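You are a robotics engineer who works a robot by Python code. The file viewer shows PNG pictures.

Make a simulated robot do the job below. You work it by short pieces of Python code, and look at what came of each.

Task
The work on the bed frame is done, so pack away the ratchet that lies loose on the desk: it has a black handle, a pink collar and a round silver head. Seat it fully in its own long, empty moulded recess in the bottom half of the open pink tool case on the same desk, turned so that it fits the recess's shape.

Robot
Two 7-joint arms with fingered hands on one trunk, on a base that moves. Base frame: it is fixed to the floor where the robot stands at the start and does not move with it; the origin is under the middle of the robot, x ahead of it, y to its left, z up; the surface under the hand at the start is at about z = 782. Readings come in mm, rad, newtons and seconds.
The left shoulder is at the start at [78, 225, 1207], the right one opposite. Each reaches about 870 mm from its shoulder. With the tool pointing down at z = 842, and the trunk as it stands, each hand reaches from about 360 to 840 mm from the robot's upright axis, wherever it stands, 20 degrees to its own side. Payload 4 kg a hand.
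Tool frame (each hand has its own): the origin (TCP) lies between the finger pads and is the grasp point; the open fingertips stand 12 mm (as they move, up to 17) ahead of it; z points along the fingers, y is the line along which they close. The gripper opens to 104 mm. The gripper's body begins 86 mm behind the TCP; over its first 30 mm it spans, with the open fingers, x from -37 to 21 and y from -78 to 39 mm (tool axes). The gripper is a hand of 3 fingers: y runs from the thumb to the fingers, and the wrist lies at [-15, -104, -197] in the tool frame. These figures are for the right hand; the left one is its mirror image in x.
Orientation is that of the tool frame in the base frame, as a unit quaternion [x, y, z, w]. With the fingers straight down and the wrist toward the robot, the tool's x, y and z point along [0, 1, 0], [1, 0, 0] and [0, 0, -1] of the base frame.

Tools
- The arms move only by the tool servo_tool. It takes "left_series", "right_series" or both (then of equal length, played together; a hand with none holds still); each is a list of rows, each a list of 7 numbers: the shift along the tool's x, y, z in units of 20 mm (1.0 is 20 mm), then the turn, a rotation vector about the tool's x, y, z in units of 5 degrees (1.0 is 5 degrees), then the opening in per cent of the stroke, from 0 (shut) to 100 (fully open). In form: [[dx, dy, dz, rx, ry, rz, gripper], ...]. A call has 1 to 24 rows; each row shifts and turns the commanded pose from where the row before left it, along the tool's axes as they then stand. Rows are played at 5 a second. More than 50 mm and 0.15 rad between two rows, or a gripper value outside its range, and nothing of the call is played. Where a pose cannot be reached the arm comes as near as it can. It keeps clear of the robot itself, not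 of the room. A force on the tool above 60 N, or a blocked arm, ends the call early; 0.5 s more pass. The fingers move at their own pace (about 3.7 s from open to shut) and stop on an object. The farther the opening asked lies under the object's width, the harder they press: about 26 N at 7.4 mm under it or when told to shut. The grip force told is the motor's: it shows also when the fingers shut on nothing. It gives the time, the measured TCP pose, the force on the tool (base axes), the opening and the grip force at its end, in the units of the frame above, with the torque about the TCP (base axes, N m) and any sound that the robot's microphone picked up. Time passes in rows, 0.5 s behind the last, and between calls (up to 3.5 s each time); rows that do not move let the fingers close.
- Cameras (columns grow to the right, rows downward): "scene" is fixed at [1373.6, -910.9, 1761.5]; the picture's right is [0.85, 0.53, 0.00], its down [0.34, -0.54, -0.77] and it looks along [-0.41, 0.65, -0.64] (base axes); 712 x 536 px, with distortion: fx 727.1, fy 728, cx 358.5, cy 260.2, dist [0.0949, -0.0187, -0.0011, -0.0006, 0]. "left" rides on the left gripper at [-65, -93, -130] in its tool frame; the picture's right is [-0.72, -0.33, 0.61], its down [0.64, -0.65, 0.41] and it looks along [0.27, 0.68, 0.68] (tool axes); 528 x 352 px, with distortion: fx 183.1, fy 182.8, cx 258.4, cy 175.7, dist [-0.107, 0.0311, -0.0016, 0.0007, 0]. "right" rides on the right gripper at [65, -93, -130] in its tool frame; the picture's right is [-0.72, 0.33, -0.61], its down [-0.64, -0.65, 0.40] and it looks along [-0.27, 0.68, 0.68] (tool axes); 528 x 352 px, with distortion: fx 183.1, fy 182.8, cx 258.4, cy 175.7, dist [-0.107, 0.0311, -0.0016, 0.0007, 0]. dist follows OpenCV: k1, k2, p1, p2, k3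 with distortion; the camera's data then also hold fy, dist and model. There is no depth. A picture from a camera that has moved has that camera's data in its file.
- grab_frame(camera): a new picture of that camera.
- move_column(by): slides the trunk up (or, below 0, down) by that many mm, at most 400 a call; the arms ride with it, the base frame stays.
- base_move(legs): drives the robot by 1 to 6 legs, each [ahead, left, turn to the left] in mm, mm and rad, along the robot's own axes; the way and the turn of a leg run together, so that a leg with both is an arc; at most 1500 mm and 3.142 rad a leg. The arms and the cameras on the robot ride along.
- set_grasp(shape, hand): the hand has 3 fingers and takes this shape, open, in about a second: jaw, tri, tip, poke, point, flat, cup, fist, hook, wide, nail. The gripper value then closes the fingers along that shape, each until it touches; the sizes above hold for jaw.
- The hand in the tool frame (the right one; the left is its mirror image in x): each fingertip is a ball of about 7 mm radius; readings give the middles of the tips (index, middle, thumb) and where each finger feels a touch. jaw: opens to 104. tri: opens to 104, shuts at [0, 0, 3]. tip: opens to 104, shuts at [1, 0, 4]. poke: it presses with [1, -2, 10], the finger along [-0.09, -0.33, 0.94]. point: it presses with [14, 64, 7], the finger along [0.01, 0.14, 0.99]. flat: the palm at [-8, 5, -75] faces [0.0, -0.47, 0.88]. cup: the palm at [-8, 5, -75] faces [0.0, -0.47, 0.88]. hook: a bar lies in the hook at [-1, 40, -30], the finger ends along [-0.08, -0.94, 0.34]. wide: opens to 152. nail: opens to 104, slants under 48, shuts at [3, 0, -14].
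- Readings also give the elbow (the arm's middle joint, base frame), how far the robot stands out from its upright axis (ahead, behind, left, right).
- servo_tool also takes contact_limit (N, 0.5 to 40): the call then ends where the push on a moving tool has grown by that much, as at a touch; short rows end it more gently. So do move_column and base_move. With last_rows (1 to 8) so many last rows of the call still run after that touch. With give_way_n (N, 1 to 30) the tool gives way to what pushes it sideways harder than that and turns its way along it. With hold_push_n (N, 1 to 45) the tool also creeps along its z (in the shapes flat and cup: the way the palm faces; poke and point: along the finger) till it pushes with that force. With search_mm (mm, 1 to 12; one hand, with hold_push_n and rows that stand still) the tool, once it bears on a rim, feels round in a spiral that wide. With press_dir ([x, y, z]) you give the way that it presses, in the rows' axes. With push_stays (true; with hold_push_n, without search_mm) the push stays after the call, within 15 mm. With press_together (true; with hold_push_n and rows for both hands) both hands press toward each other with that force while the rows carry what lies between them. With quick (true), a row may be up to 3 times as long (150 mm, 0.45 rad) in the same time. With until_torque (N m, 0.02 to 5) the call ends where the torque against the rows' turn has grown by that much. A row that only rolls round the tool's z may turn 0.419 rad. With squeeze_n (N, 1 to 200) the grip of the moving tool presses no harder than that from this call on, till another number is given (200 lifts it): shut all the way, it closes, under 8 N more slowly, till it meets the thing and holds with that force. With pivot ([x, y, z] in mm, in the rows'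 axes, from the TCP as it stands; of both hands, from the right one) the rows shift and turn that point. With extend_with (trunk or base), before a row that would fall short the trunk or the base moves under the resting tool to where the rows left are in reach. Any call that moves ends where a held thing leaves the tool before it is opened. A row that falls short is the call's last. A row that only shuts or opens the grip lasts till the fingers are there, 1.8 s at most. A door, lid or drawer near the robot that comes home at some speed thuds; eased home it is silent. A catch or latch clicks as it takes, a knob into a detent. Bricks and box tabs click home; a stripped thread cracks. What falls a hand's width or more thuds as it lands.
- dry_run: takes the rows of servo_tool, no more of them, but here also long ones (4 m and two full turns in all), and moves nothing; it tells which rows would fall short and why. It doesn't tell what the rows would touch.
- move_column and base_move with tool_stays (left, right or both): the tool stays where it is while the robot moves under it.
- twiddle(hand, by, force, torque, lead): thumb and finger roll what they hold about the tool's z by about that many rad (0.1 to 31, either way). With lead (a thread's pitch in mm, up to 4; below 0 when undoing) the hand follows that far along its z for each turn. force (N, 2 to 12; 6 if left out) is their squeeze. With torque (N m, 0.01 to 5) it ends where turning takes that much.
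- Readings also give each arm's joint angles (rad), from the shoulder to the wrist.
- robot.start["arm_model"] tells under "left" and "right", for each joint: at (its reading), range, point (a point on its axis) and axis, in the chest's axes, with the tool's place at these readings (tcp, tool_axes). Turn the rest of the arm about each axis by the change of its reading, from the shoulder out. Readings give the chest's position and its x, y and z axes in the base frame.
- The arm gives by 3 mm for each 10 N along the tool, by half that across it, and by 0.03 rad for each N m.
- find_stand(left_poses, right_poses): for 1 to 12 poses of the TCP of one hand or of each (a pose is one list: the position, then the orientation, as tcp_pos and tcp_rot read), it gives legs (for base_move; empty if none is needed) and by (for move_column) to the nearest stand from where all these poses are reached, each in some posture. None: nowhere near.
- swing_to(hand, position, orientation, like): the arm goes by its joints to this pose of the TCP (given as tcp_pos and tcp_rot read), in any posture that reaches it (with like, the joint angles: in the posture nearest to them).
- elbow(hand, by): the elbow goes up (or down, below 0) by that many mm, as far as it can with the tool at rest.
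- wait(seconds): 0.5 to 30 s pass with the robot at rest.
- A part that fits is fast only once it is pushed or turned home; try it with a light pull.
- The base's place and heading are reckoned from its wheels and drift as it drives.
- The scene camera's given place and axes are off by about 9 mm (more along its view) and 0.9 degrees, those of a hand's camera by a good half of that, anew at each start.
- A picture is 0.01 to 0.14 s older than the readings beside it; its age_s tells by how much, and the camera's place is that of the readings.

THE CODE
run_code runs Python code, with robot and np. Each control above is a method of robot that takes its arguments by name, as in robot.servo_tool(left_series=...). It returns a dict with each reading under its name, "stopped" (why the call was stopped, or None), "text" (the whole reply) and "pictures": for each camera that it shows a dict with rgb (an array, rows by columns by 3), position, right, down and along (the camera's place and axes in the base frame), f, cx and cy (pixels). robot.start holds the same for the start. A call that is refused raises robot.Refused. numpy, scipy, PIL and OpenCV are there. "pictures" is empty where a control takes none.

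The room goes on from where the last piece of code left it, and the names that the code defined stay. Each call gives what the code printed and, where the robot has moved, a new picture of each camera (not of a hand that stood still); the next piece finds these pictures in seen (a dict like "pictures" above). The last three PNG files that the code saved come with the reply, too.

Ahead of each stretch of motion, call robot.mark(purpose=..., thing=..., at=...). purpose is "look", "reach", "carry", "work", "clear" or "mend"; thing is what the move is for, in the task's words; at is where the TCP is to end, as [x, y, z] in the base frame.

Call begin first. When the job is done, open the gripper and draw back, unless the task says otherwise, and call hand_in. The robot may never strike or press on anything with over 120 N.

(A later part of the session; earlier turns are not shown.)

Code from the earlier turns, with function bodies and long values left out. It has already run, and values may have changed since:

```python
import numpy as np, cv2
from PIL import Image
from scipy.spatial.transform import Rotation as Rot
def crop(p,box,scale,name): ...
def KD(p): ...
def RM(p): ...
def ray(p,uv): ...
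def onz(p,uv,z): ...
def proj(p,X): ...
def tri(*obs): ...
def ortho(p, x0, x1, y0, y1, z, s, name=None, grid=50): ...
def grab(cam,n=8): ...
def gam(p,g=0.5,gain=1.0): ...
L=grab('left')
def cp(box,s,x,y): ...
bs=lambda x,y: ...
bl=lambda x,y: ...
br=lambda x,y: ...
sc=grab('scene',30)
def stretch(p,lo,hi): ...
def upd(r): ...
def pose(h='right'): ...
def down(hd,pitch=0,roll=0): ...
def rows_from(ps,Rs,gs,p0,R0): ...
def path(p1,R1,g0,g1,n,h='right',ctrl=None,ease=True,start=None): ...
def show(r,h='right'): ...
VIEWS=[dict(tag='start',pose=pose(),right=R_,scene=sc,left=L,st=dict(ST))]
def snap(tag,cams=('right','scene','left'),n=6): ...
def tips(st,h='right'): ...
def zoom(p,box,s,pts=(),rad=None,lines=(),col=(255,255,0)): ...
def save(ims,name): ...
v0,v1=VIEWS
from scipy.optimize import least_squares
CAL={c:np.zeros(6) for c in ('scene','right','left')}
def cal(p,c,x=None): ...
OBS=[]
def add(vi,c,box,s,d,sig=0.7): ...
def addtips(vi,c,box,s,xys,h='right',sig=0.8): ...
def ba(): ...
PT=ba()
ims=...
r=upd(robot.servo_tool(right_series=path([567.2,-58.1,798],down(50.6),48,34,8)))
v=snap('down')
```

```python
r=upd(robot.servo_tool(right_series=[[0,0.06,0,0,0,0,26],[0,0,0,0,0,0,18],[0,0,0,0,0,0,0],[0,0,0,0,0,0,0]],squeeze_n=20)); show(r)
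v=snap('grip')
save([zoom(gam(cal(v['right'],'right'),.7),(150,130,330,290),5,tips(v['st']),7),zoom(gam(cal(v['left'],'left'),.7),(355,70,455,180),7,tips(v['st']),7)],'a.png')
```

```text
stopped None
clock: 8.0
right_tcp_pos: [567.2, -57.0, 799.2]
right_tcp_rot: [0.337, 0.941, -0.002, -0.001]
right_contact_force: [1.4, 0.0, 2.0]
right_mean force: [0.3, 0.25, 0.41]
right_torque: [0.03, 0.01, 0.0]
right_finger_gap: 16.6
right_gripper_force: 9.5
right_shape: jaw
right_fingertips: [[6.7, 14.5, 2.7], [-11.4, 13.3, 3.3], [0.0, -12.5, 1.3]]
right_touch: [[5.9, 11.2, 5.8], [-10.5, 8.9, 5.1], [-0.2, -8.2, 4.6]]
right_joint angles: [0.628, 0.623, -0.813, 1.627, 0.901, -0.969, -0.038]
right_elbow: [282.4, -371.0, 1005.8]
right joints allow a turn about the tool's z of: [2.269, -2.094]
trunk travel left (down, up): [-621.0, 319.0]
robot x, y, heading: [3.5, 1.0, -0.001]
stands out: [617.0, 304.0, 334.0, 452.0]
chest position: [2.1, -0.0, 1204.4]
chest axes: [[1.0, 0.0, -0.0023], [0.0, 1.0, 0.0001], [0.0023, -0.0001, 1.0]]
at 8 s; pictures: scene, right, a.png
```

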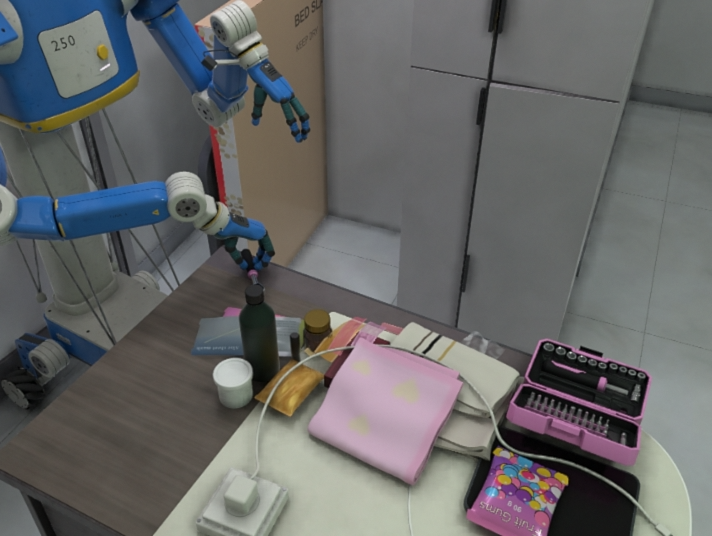

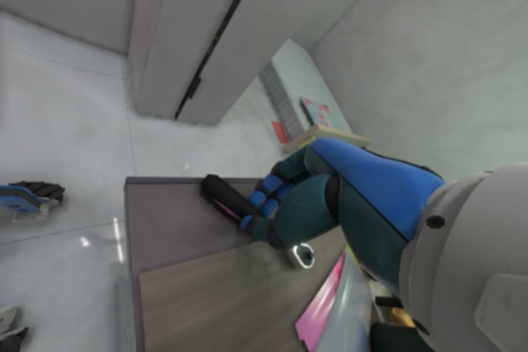

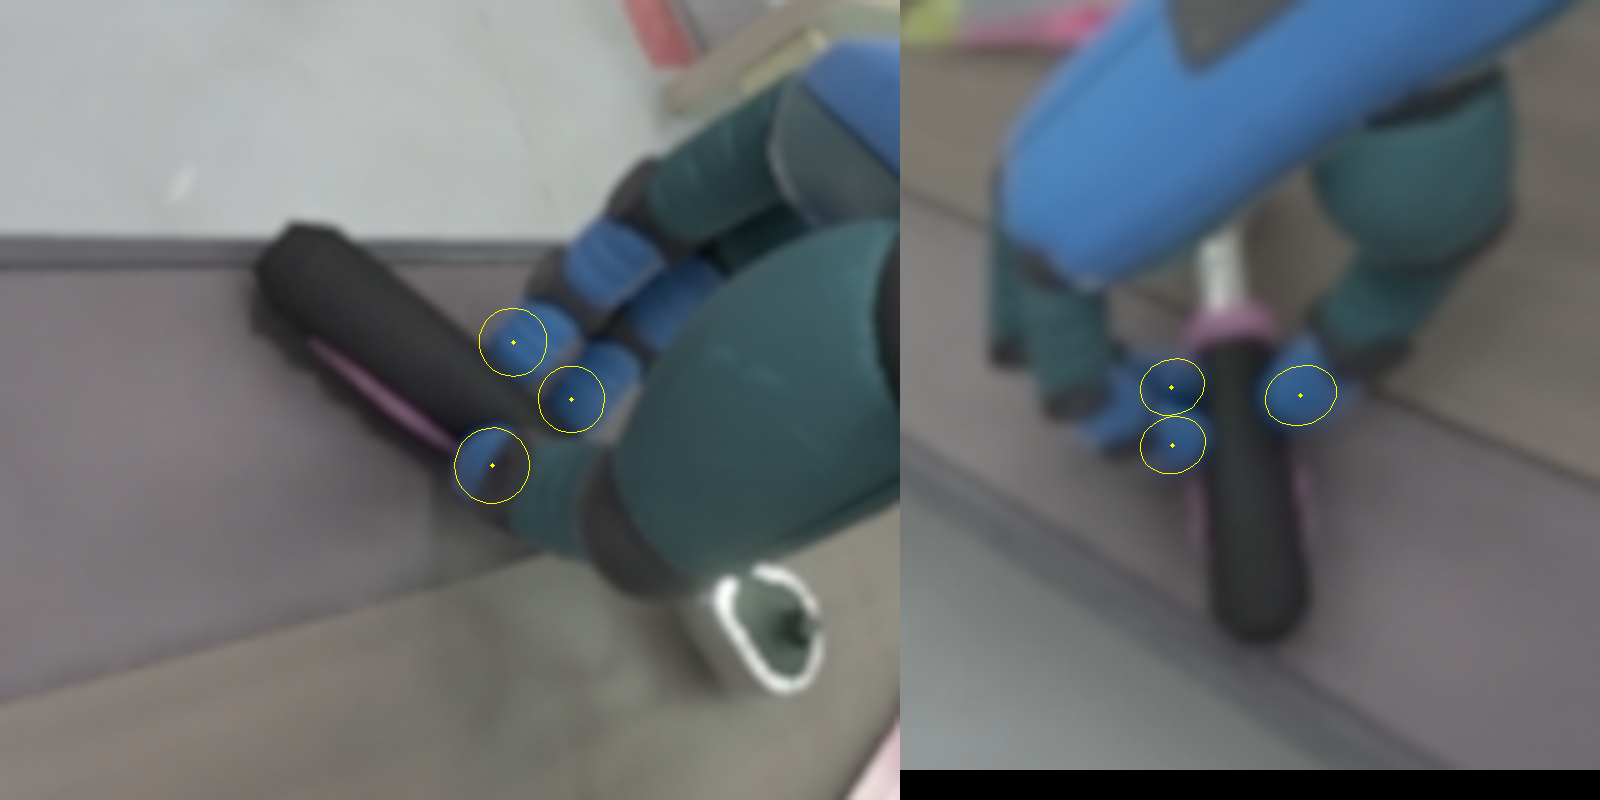

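```python
robot.mark(purpose='reach',thing='ratchet',at=[567,-57,794])
r=upd(robot.servo_tool(right_series=[[0,0,0,0,0,0,24],[0,0,0.13,0,0,0,24],[0,0,0.11,0,0,0,24],[0,0,0,0,0,0,20],[0,0,0,0,0,0,0],[0,0,0,0,0,0,0],[0,0,0,0,0,0,0]],squeeze_n=20)); show(r)
v=snap('grip2')
save([zoom(gam(cal(v['right'],'right'),.7),(150,130,330,290),5,tips(v['st']),5.5),zoom(gam(cal(v['left'],'left'),.7),(355,70,455,180),7,tips(v['st']),5.5)],'a.png')
```

```text
stopped None
clock: 10.9
right_tcp_pos: [566.3, -58.9, 792.5]
right_tcp_rot: [0.337, 0.941, -0.003, -0.002]
right_contact_force: [-0.3, -0.2, -0.1]
right_mean force: [0.24, 0.19, 0.25]
right_torque: [0.01, 0.01, 0.01]
right_finger_gap: 15.9
right_gripper_force: 20.0
right_shape: jaw
right_fingertips: [[6.3, 15.3, 2.2], [-11.2, 15.4, 4.1], [-0.1, -14.0, 3.2]]
right_touch: [[6.5, 11.2, 2.8], [-11.0, 9.7, 4.1], [0.0, -8.4, 3.0]]
right_joint angles: [0.623, 0.62, -0.817, 1.613, 0.899, -0.958, -0.047]
right_elbow: [277.4, -369.3, 1004.6]
right joints allow a turn about the tool's z of: [2.269, -1.92]
trunk travel left (down, up): [-621.0, 319.0]
robot x, y, heading: [3.5, 1.0, -0.001]
stands out: [617.0, 304.0, 334.0, 451.0]
chest position: [2.2, -0.0, 1204.4]
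chest axes: [[1.0, 0.0, -0.0024], [0.0, 1.0, 0.0001], [0.0024, -0.0001, 1.0]]
at 11 s; pictures: scene, right, a.png
```

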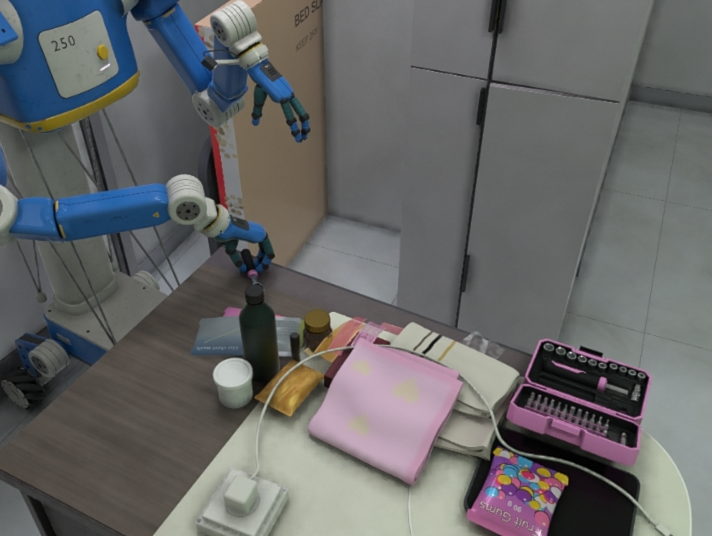

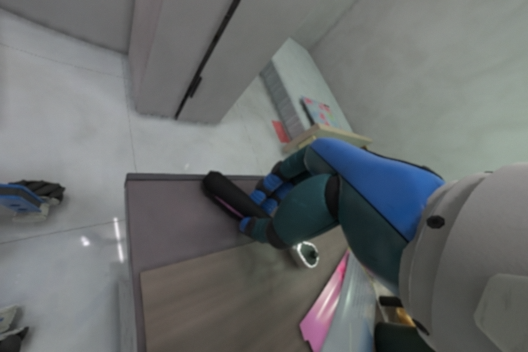

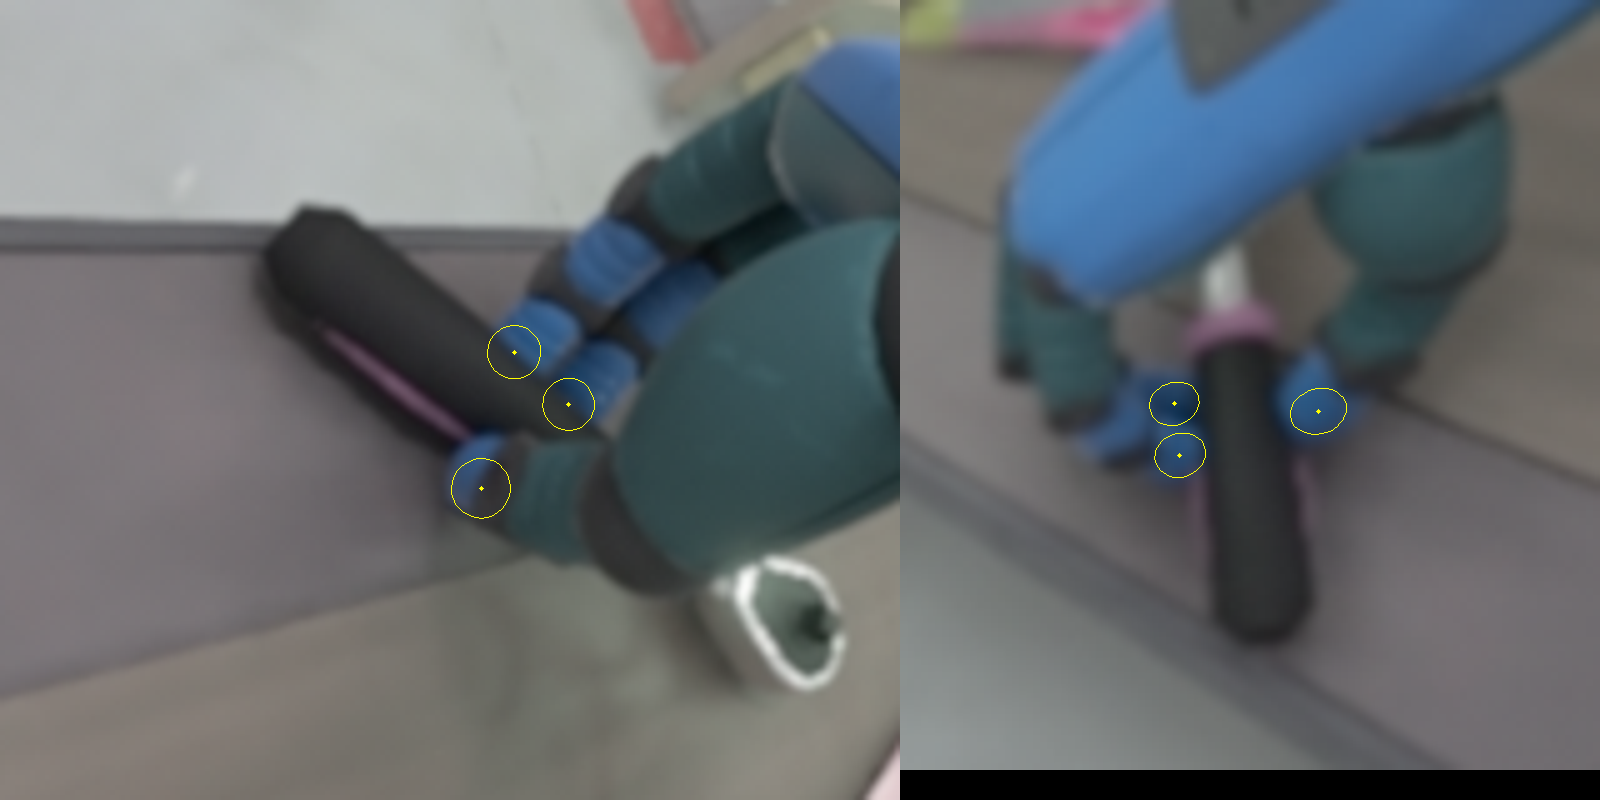

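```python
robot.mark(purpose='carry',thing='ratchet',at=[560,-150,935])
p0,R0=pose(); n=14; t=np.arange(1,n+1)/n; s=0.3*t+0.7*(3*t*t-2*t**3)
p1=np.array([560,-150,935.]); c=np.array([p0[0],p0[1],920])
ps=[(1-u)**2*p0+2*u*(1-u)*c+u*u*p1 for u in s]
w=(R0.inv()*down(103)).as_rotvec(); k=np.clip((t-0.15)/0.85,0,1); k=0.4*k+0.6*(3*k*k-2*k**3)
rows=rows_from(ps,[R0*Rot.from_rotvec(w*u) for u in k],[0]*n,p0,R0)
d=robot.dry_run(right_series=rows)['text']; print(d)
if d.startswith('every'):
    r=upd(robot.servo_tool(right_series=rows)); show(r)
    v=snap('lift')
    u=proj(v['left'],pose()[0])[0].astype(int); print(u)
    save([zoom(gam(cal(v['right'],'right'),.7),(150,130,330,290),5),zoom(gam(v['left'],.7),(u[0]-70,max(0,u[1]-40),u[0]+70,u[1]+40),6)],'a.png')
    u=proj(v['scene'],pose()[0])[0].astype(int)
    save([zoom(gam(v['scene'],.7),(u[0]-60,u[1]-40,u[0]+60,u[1]+40),10)],'b.png')
```

```text
every row is in reach
right fingertips at the last pose, as now bent (base frame): [[551.0, -137.0, 932.0], [568.0, -133.0, 931.0], [564.0, -163.0, 932.0]]
stopped None
clock: 14.2
right_tcp_pos: [560.0, -150.4, 934.9]
right_tcp_rot: [-0.112, 0.994, 0.001, 0.002]
right_contact_force: [-0.3, -0.1, -1.9]
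right_torque: [0.02, -0.02, 0.03]
right_finger_gap: 15.1
right_gripper_force: 20.0
right_shape: jaw
right_fingertips: [[4.6, 14.9, 3.4], [-11.4, 13.6, 4.0], [-0.1, -14.0, 3.2]]
right_touch: [[6.6, 10.7, 3.4], [-10.7, 9.2, 4.2], [0.0, -8.9, 2.8]]
right_joint angles: [0.852, 0.808, -0.658, 1.47, 1.714, -1.489, -1.159]
right_elbow: [319.2, -407.7, 1089.5]
right joints allow a turn about the tool's z of: [3.665, -2.094]
trunk travel left (down, up): [-621.0, 319.0]
robot x, y, heading: [3.5, 1.0, -0.001]
stands out: [653.0, 304.0, 334.0, 488.0]
chest position: [3.1, -0.7, 1204.9]
chest axes: [[1.0, 0.0, -0.0028], [0.0, 1.0, 0.0005], [0.0028, -0.0005, 1.0]]
[511 -31]
at 14 s; pictures: scene, right, a.png, b.png
```

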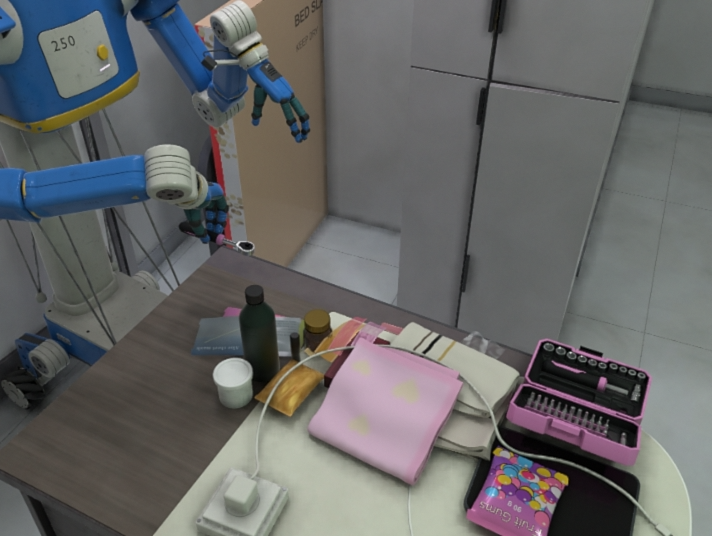

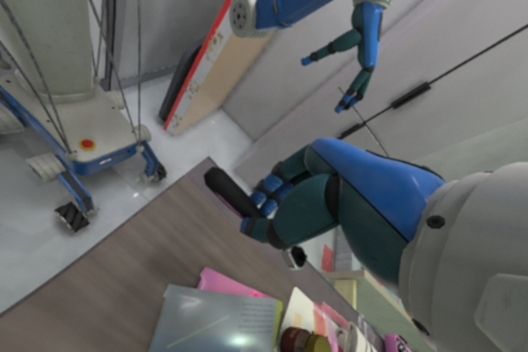

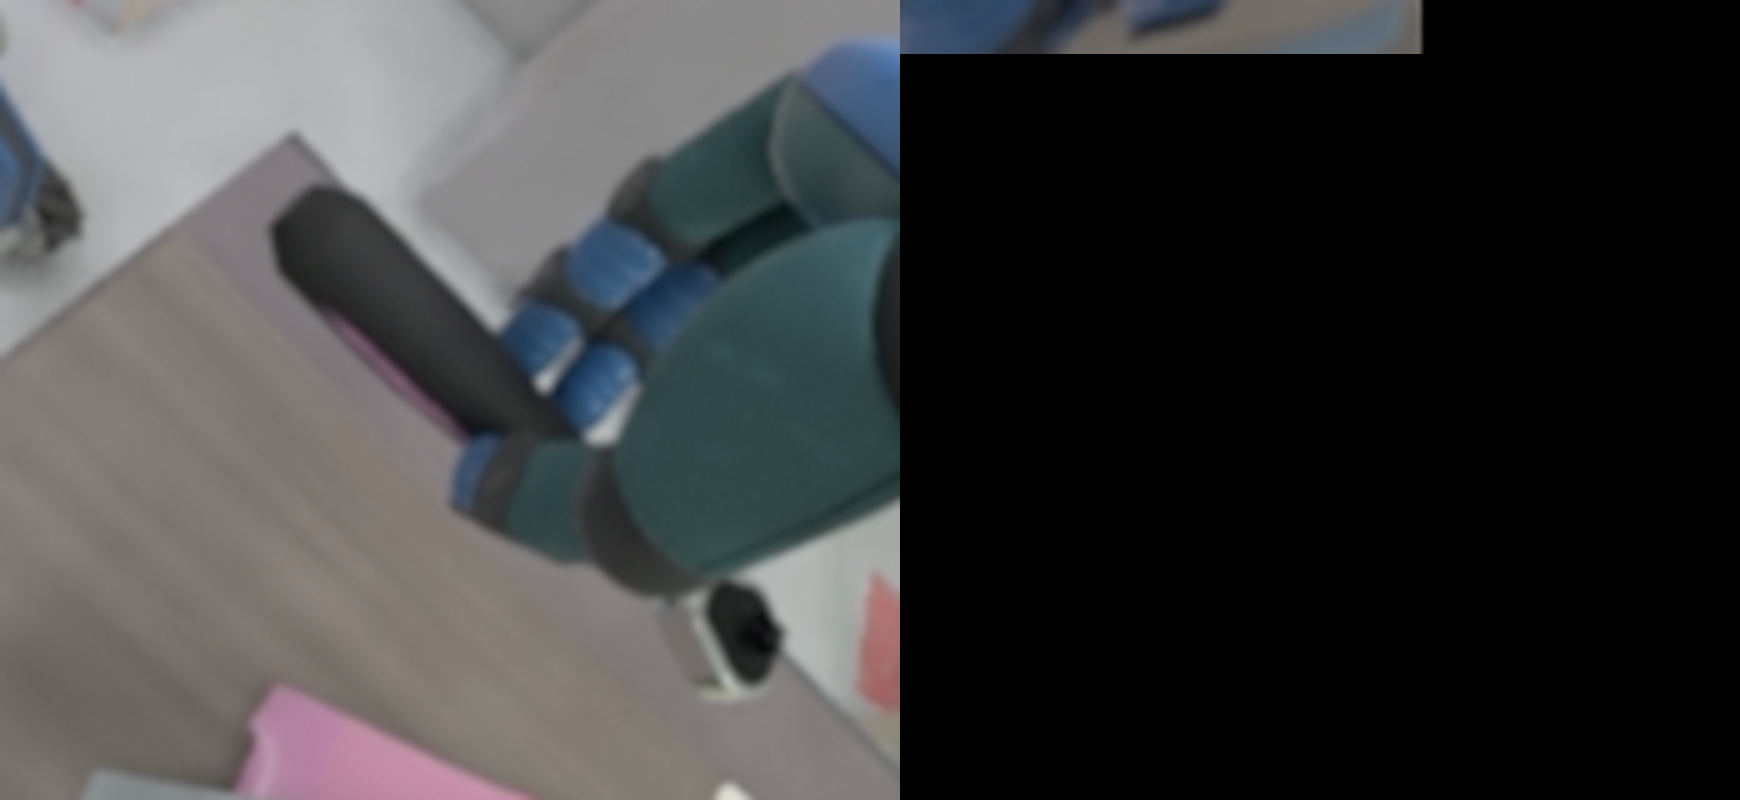

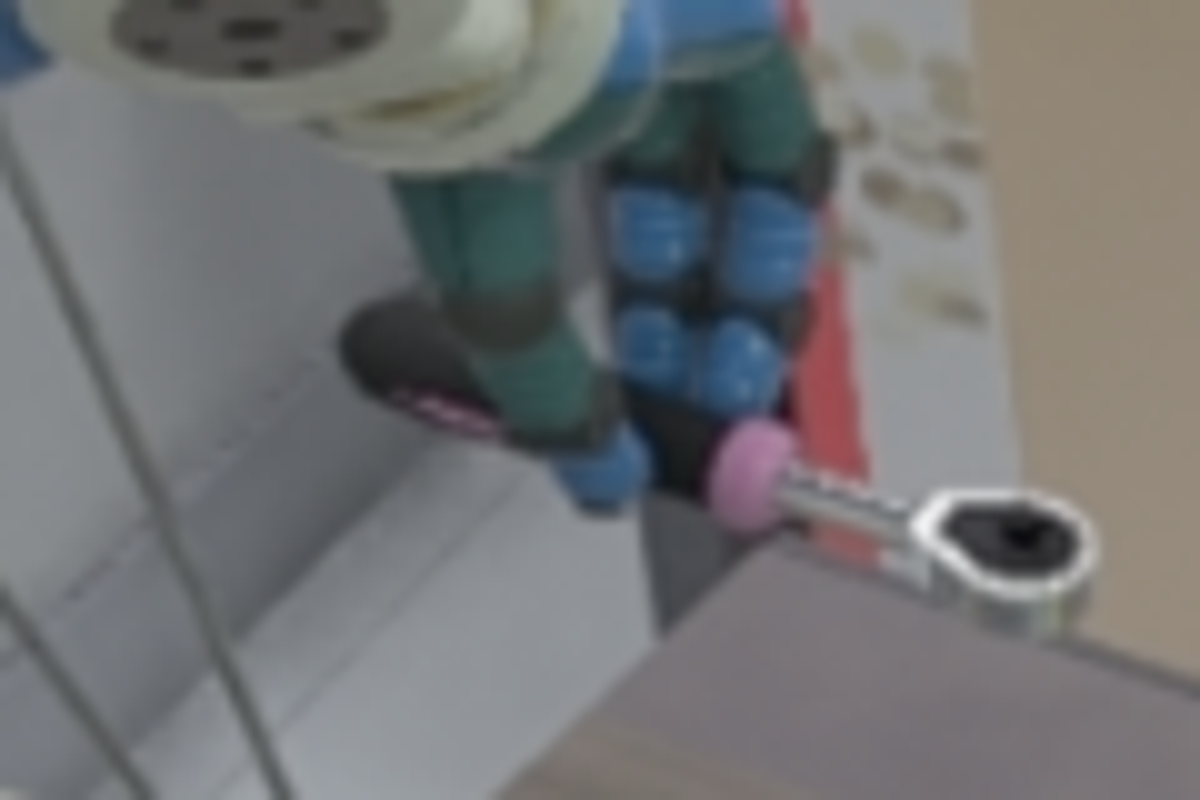

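```python
r=upd(robot.servo_tool(right_series=[[0,0,0,0,0,0,0]]*4,squeeze_n=30)); show(r)
v=snap('lift2')
save([zoom(gam(VIEWS[i]['right'],.7),(190,155,330,285),4.5) for i in (-3,-2,-1)],'a.png')
crop(gam(v['right'],0.8,1.1),(0,0,300,260),4,'b.png')
```

```text
stopped None
clock: 15.1
right_tcp_pos: [559.9, -150.6, 935.0]
right_tcp_rot: [-0.111, 0.994, 0.001, 0.002]
right_contact_force: [0.1, -1.3, -1.1]
right_mean force: [-0.22, -0.41, -1.36]
right_torque: [0.01, 0.04, 0.02]
right_finger_gap: 14.2
right_gripper_force: 25.8
right_shape: jaw
right_fingertips: [[4.6, 14.9, 3.4], [-11.4, 13.6, 4.0], [0.0, -13.1, 2.6]]
right_touch: [[5.0, 11.0, 4.7], [-11.2, 8.7, 4.7], [-0.9, -8.8, 2.6]]
right_joint angles: [0.852, 0.808, -0.658, 1.47, 1.714, -1.489, -1.157]
right_elbow: [319.2, -407.7, 1089.5]
right joints allow a turn about the tool's z of: [3.665, -2.094]
trunk travel left (down, up): [-621.0, 319.0]
robot x, y, heading: [3.5, 1.0, -0.001]
stands out: [653.0, 304.0, 334.0, 488.0]
chest position: [3.0, -0.7, 1204.9]
chest axes: [[1.0, 0.0, -0.0028], [0.0, 1.0, 0.0006], [0.0028, -0.0006, 1.0]]
at 15 s; pictures: scene, a.png, b.png
```

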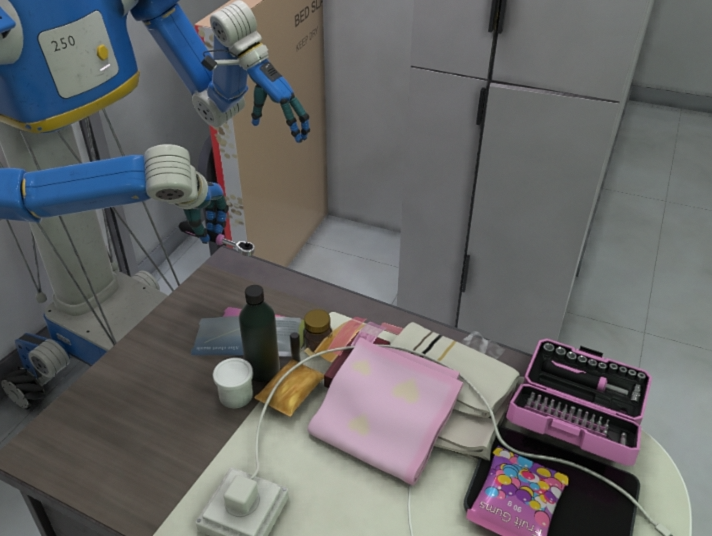

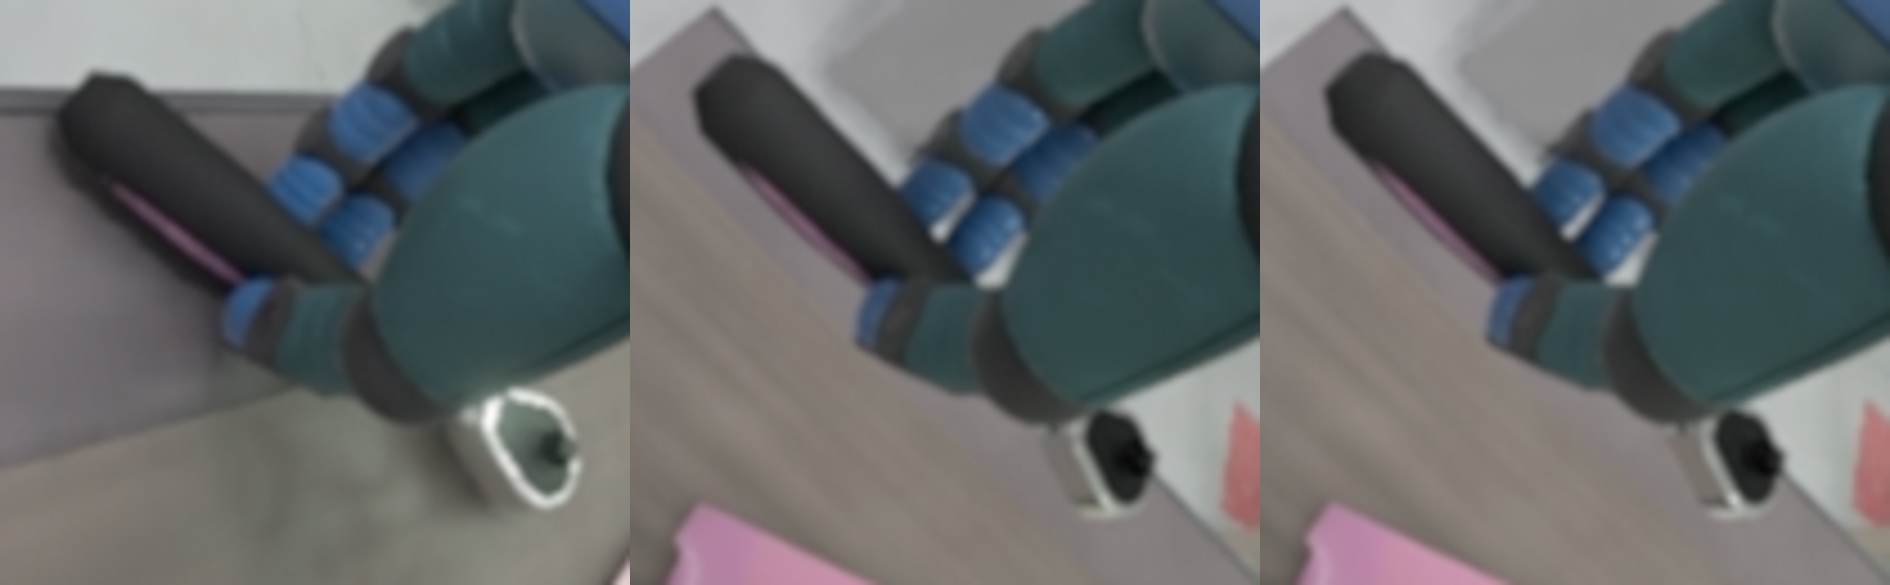

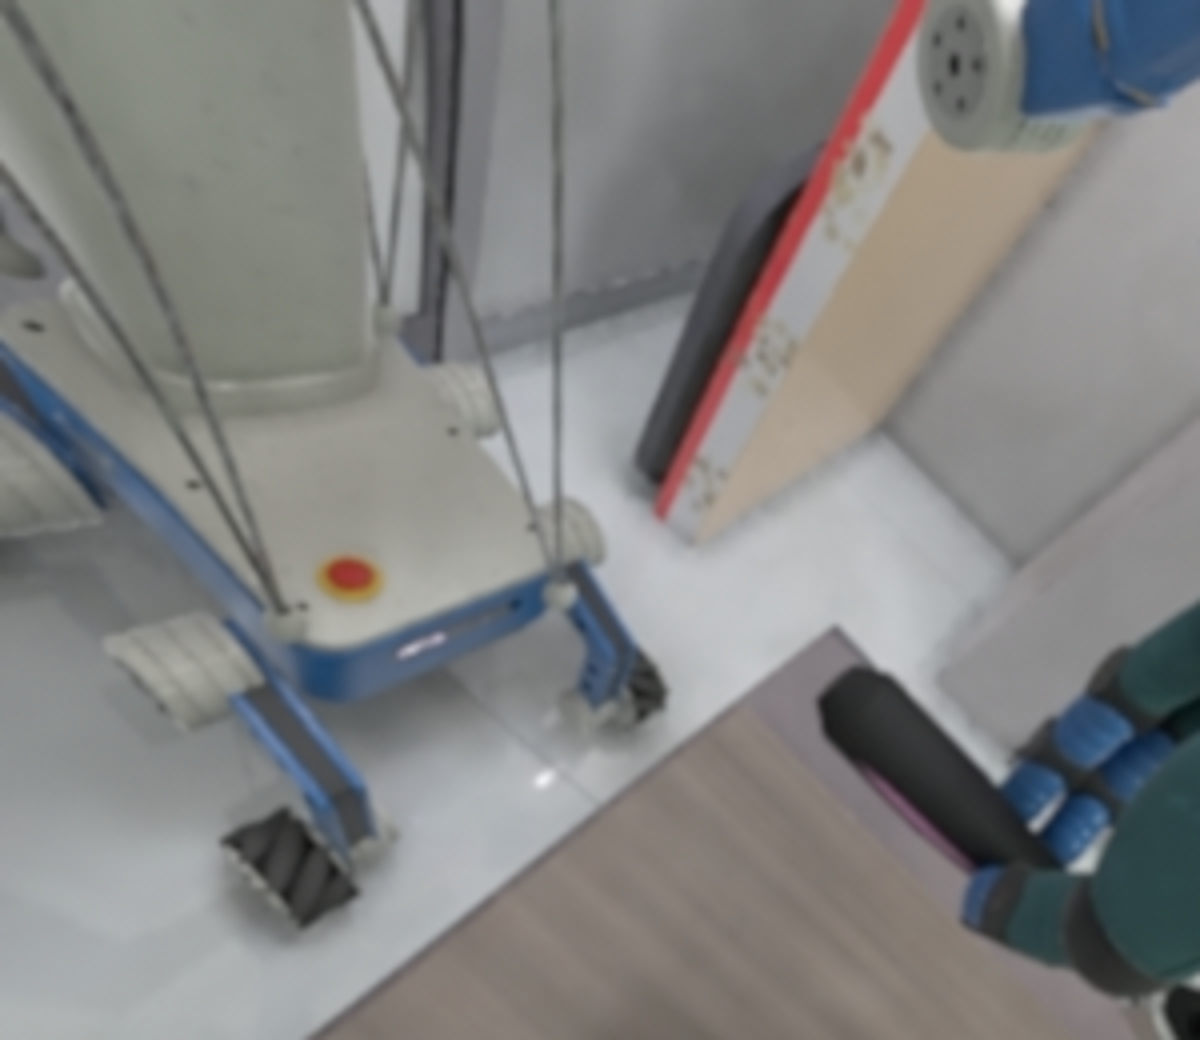

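```python
pr_=cal(v['right'],'right')
for n,xy in dict(box1=(695,545),box2=(660,520),dark=(640,470),dark2=(660,487),ward=(938,683),wheelR=(302,927),wheelR2=(222,843),wheelL=(665,705)).items(): print(n,onz(pr_,cp((0,0),4,*xy),0).round(),onz(v['right'],cp((0,0),4,*xy),0).round(), onz(pr_,cp((0,0),4,*xy),60).round())
print('panel',onz(cal(L,'left'),(433,229),0).round(),onz(cal(L,'left'),cp((220,0),4,410,565),0).round())
pd=cal(VIEWS[1]['right'],'right')
print('ward',[onz(pd,cp((0,0),2.5,*xy),0).round() for xy in [(330,303),(428,315),(528,320)]])
def simulate(legs,st=(3.5,1,0)):
    x,y,h=st;out=[]
    for a,l,t in legs:
        for i in range(40):
            hm=h+t/80; x+=(a*np.cos(hm)-l*np.sin(hm))/40; y+=(a*np.sin(hm)+l*np.cos(hm))/40; h+=t/40; out.append((x,y,h))
    return np.array(out)
def seg(a,b): return np.linspace(a,b,30)
OB=dict(box=np.vstack([seg((85,440),(-110,405)),seg((85,440),(-24,1067))]),panel=seg((490,-110),(530,-620)),ward=np.vstack([seg((510,685),(1050,775)),seg((510,685),(440,1100))]))
top=np.vstack([seg((463,-20),(1150,28)),seg((463,-20),(515,-630))])
def rectd(P,x,y,h,x0,x1,y0,y1):
    q=(P-[x,y])@np.array([[np.cos(h),-np.sin(h)],[np.sin(h),np.cos(h)]])
    return np.hypot(np.maximum(0,np.maximum(x0-q[:,0],q[:,0]-x1)),np.maximum(0,np.maximum(y0-q[:,1],q[:,1]-y1))).min()
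def clear(legs):
    tr=simulate(legs); o={k:round(min(rectd(P,*s,-305,305,-240,240) for s in tr)) for k,P in OB.items()}
    o['elbow-ward']=round(min(rectd(OB['ward'],*s,150,300,0,334) for s in tr)); o['top-col']=round(min(rectd(top,*s,-250,180,-150,150) for s in tr))
    return o,tr[39::40].round(2).tolist()
for legs in ([[130,125,0.16],[330,100,0],[250,45,-0.28]],[[140,115,0.22],[300,70,0],[280,45,-0.34]],[[150,100,0.3],[260,45,0],[320,20,-0.42]],[[150,100,0.3],[590,90,-0.42]]):
    print(legs,clear(legs))
```

```text
box1 [ 69. 482.   0.] [ 82. 482.   0.] [ 94. 441.  60.]
box2 [  5. 459.   0.] [ 18. 459.   0.] [ 33. 418.  60.]
dark [-93. 490.   0.] [-79. 491.   0.] [-59. 448.  60.]
dark2 [-52. 501.   0.] [-38. 501.   0.] [-20. 458.  60.]
ward [514. 719.   0.] [525. 711.   0.] [514. 665.  60.]
wheelR [ 285. -233.    0.] [ 288. -230.    0.] [ 298. -235.   60.]
wheelR2 [ 166. -233.    0.] [ 170. -229.    0.] [ 185. -235.   60.]
wheelL [281. 256.   0.] [289. 255.   0.] [294. 227.  60.]
panel [ 491. -121.    0.] [1328.  -57.    0.]
ward [array([515., 706.,   0.]), array([737., 736.,   0.]), array([1031.,  806.,   -0.])]
[[130, 125, 0.16], [330, 100, 0], [250, 45, -0.28]] ({'box': 0, 'panel': 56, 'ward': 85, 'elbow-ward': 47, 'top-col': 94}, [[122.97, 135.85, 0.16], [432.82, 287.14, 0.16], [681.06, 336.97, -0.12]])
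[[140, 115, 0.22], [300, 70, 0], [280, 45, -0.34]] ({'box': 0, 'panel': 50, 'ward': 99, 'elbow-ward': 48, 'top-col': 93}, [[129.77, 130.41, 0.22], [407.27, 264.19, 0.22], [683.34, 322.85, -0.12]])
[[150, 100, 0.3], [260, 45, 0], [320, 20, -0.42]] ({'box': 8, 'panel': 45, 'ward': 131, 'elbow-ward': 44, 'top-col': 96}, [[136.37, 121.84, 0.3], [371.46, 241.66, 0.3], [686.05, 289.99, -0.12]])
[[150, 100, 0.3], [590, 90, -0.42]] ({'box': 8, 'panel': 45, 'ward': 154, 'elbow-ward': 117, 'top-col': 81}, [[136.37, 121.84, 0.3], [711.65, 263.46, -0.12]])
at 15 s; pictures: none, as the robot has not moved
```

```python
from scipy.optimize import minimize
OB['box']=np.vstack([seg((85,458),(8,443)),seg((85,458),(-24,1067)),seg((-90,472),(-40,482))])
OB['ward']=np.vstack([seg((510,695),(1050,780)),seg((510,695),(440,1100))])
OB['panel']=seg((488,-115),(530,-620)); OB['panel']=np.vstack([OB['panel'],[[510,-113]]])
def cost(x,goal):
    legs=(x.reshape(-1,3)*[100,100,.2]); tr=simulate(legs)
    ds=np.array([[rectd(P,*s,-305,305,-240,240) for P in OB.values()]+[rectd(OB['ward'],*s,150,300,0,334),rectd(OB['ward'],*s,300,570,0,220),rectd(top,*s,-250,150,-150,150)] for s in tr[3::4]])
    e=tr[-1]-goal
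    return np.log(np.exp(-ds/8).sum())*8+0.02*(e[0]**2+e[1]**2)+2e4*e[2]**2+0.03*np.hypot(legs[:,0],legs[:,1]).sum()+15*abs(legs[:,2]).sum()
for goal in ([715,285,-0.12],):
  for x0 in ([[150,100,0.3],[590,90,-0.42]],[[150,100,0.3],[260,45,0],[320,20,-0.42]]):
    s=minimize(cost,(np.array(x0)/[100,100,.2]).ravel(),args=(np.array(goal),),method='BFGS',options=dict(maxiter=60))
    legs=(s.x.reshape(-1,3)*[100,100,.2]); print(legs.round(2).tolist(),clear(legs))
```

```text
[[86.94, 34.42, 0.38], [667.99, 146.13, -0.49]] ({'box': 35, 'panel': 57, 'ward': 148, 'elbow-ward': 133, 'top-col': 61}, [[82.0, 50.79, 0.38], [719.05, 279.46, -0.12]])
[[39.75, 88.19, 0.29], [491.71, 7.37, -0.02], [218.4, 31.45, -0.39]] ({'box': 85, 'panel': 92, 'ward': 143, 'elbow-ward': 85, 'top-col': 84}, [[29.91, 93.71, 0.29], [500.24, 237.27, 0.27], [714.29, 284.79, -0.12]])
at 15 s; pictures: none, as the robot has not moved
```

```python
wall=np.array([onz(pr_,cp((0,0),4,*xy),0) for xy in [(500,362),(690,297)]]+[onz(cal(sc,'scene'),cp((0,0),3,*xy),0) for xy in [(480,780),(600,668),(5,1148)]]); print(wall.round())
legs=[[45,86,0.28],[488,12,-0.01],[218,31,-0.39]]
print(clear(legs)); dw=min(rectd(seg(wall[-1,:2],wall[0,:2]),*s,-305,305,-240,240) for s in simulate(legs)); print('wall',dw)
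if dw>25:
    robot.mark(purpose='carry',thing='ratchet',at=[1252,69,935])
    r=upd(robot.base_move(legs=legs)); print(r['text'])
    v=snap('drive',n=16)
    crop(gam(v['right'],0.7,1.1),(0,0,528,352),2.5,'a.png')
```

```text
[[-350.  407.    0.]
 [-433.  855.    0.]
 [-400.  486.    0.]
 [-434.  744.    0.]
 [-379. -209.    0.]]
({'box': 86, 'panel': 85, 'ward': 144, 'elbow-ward': 86, 'top-col': 80}, [[35.95, 92.14, 0.28], [502.36, 236.2, 0.27], [716.06, 283.15, -0.12]])
wall 34.711660550157816
clock: 20.6
left_tcp_pos: [1227.7, 385.0, 984.1]
left_tcp_rot: [0.75, 0.661, -0.001, -0.002]
left_contact_force: [-0.3, -0.4, 0.0]
left_torque: [-0.01, -0.02, -0.02]
left_finger_gap: 103.7
left_gripper_force: 0.0
left_shape: jaw
left_fingertips: [[-5.7, 57.6, 2.5], [10.9, 59.1, 4.3], [0.1, -59.3, 1.6]]
left_joint angles: [0.375, 0.197, -0.15, 2.318, 0.105, -2.012, 0.342]
left_elbow: [976.0, 532.3, 925.7]
right_tcp_pos: [1258.2, 68.4, 933.1]
right_tcp_rot: [-0.052, 0.999, 0.001, -0.001]
right_contact_force: [-0.7, 0.1, -1.4]
right_torque: [0.0, 0.04, -0.01]
right_finger_gap: 14.2
right_gripper_force: 25.7
right_shape: jaw
right_fingertips: [[4.6, 14.9, 3.4], [-11.4, 13.6, 4.0], [0.0, -13.1, 2.6]]
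right_touch: [[4.5, 10.8, 4.5], [-11.1, 9.1, 4.7], [-0.3, -8.6, 2.9]]
right_joint angles: [0.855, 0.806, -0.658, 1.464, 1.717, -1.496, -1.166]
right_elbow: [986.1, -152.8, 1088.9]
trunk travel left (down, up): [-621.0, 319.0]
robot x, y, heading: [717.1, 290.3, -0.125]
stands out: [655.0, 337.0, 334.0, 488.0]
chest position: [724.3, 288.4, 1204.7]
chest axes: [[0.992, -0.126, -0.0039], [0.126, 0.992, 0.0006], [0.0038, -0.0011, 1.0]]
at 21 s; pictures: scene, right, left, a.png
```

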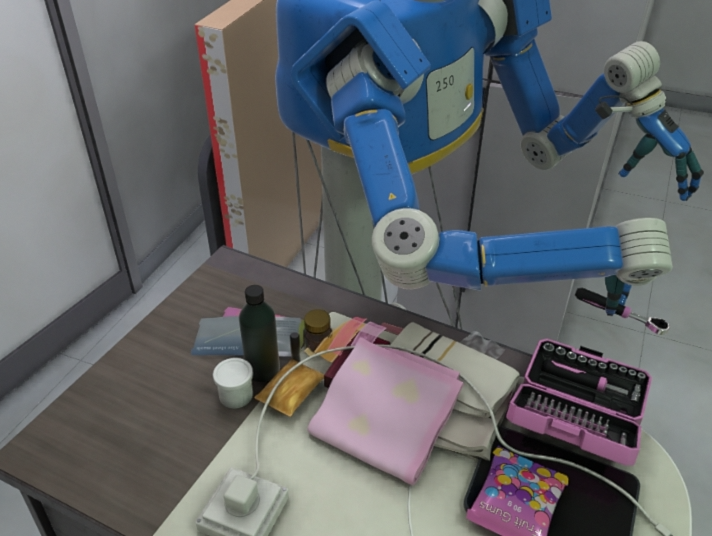

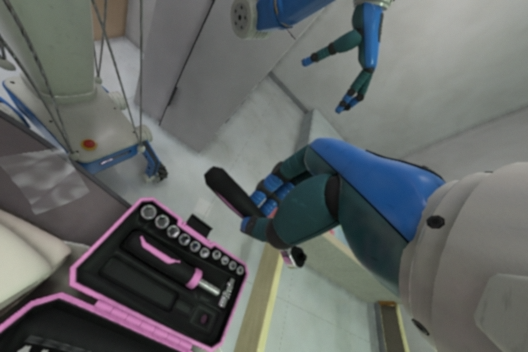

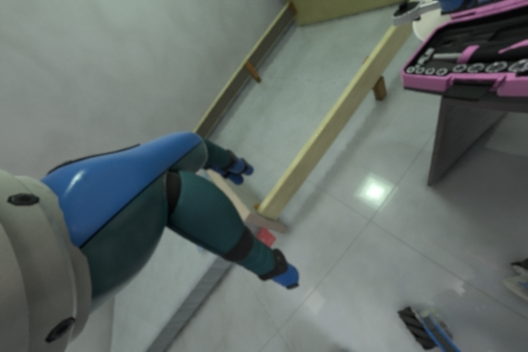

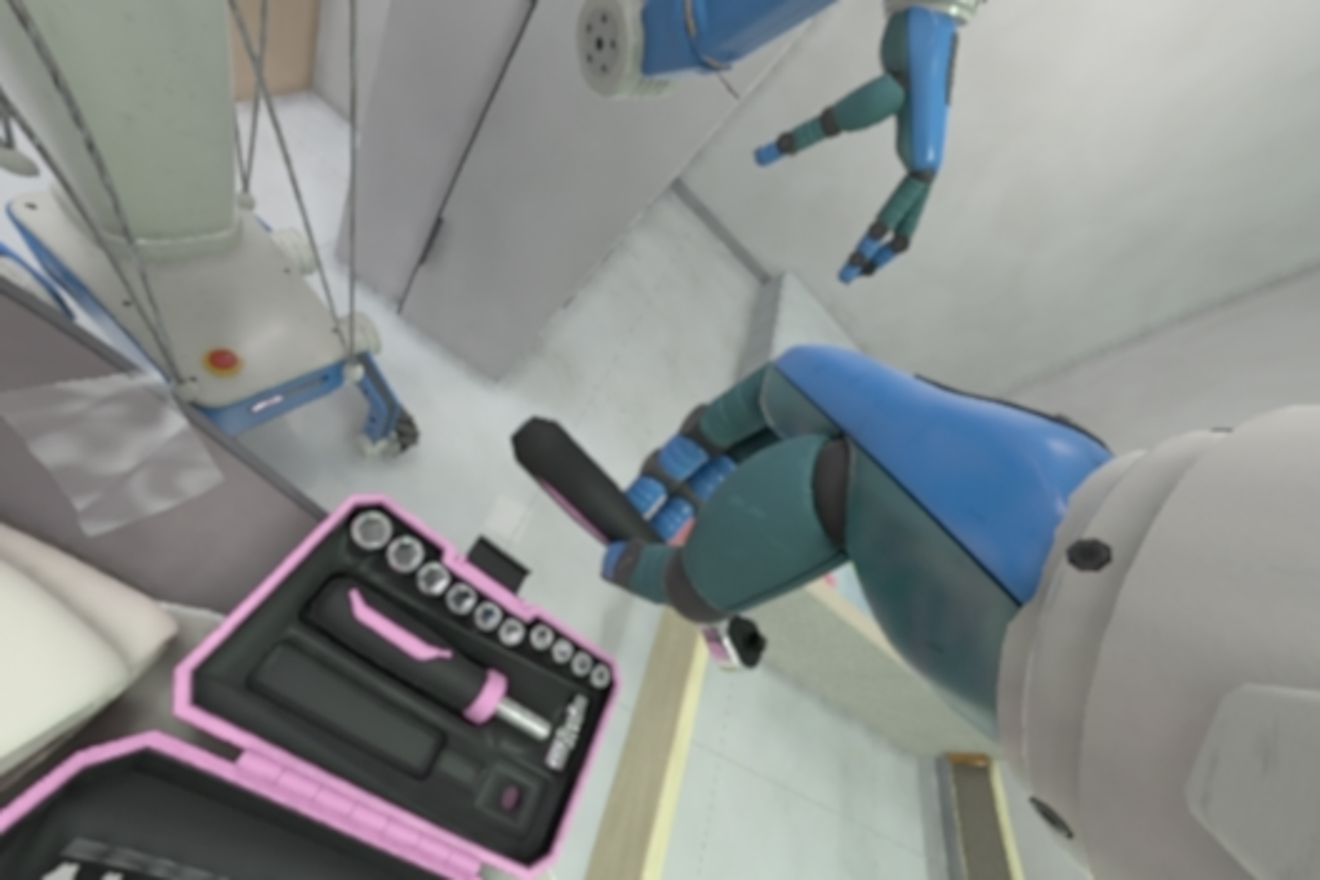

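```python
vd=VIEWS[-1]; vd['right']=grab('right',40); vd['left']=grab('left',20)
crop(stretch(vd['right'],10,75),(60,190,260,352),7,'a.png')
ortho(stretch(cal(vd['right'],'right'),10,75),1150,1380,-90,100,803,6,'b.png',20)
save([zoom(gam(vd['scene'],.7),(565,275,685,345),8),zoom(gam(vd['left'],.7),(380,0,460,60),10)],'c.png')
```

```text
at 21 s; pictures: a.png, b.png, c.png
```

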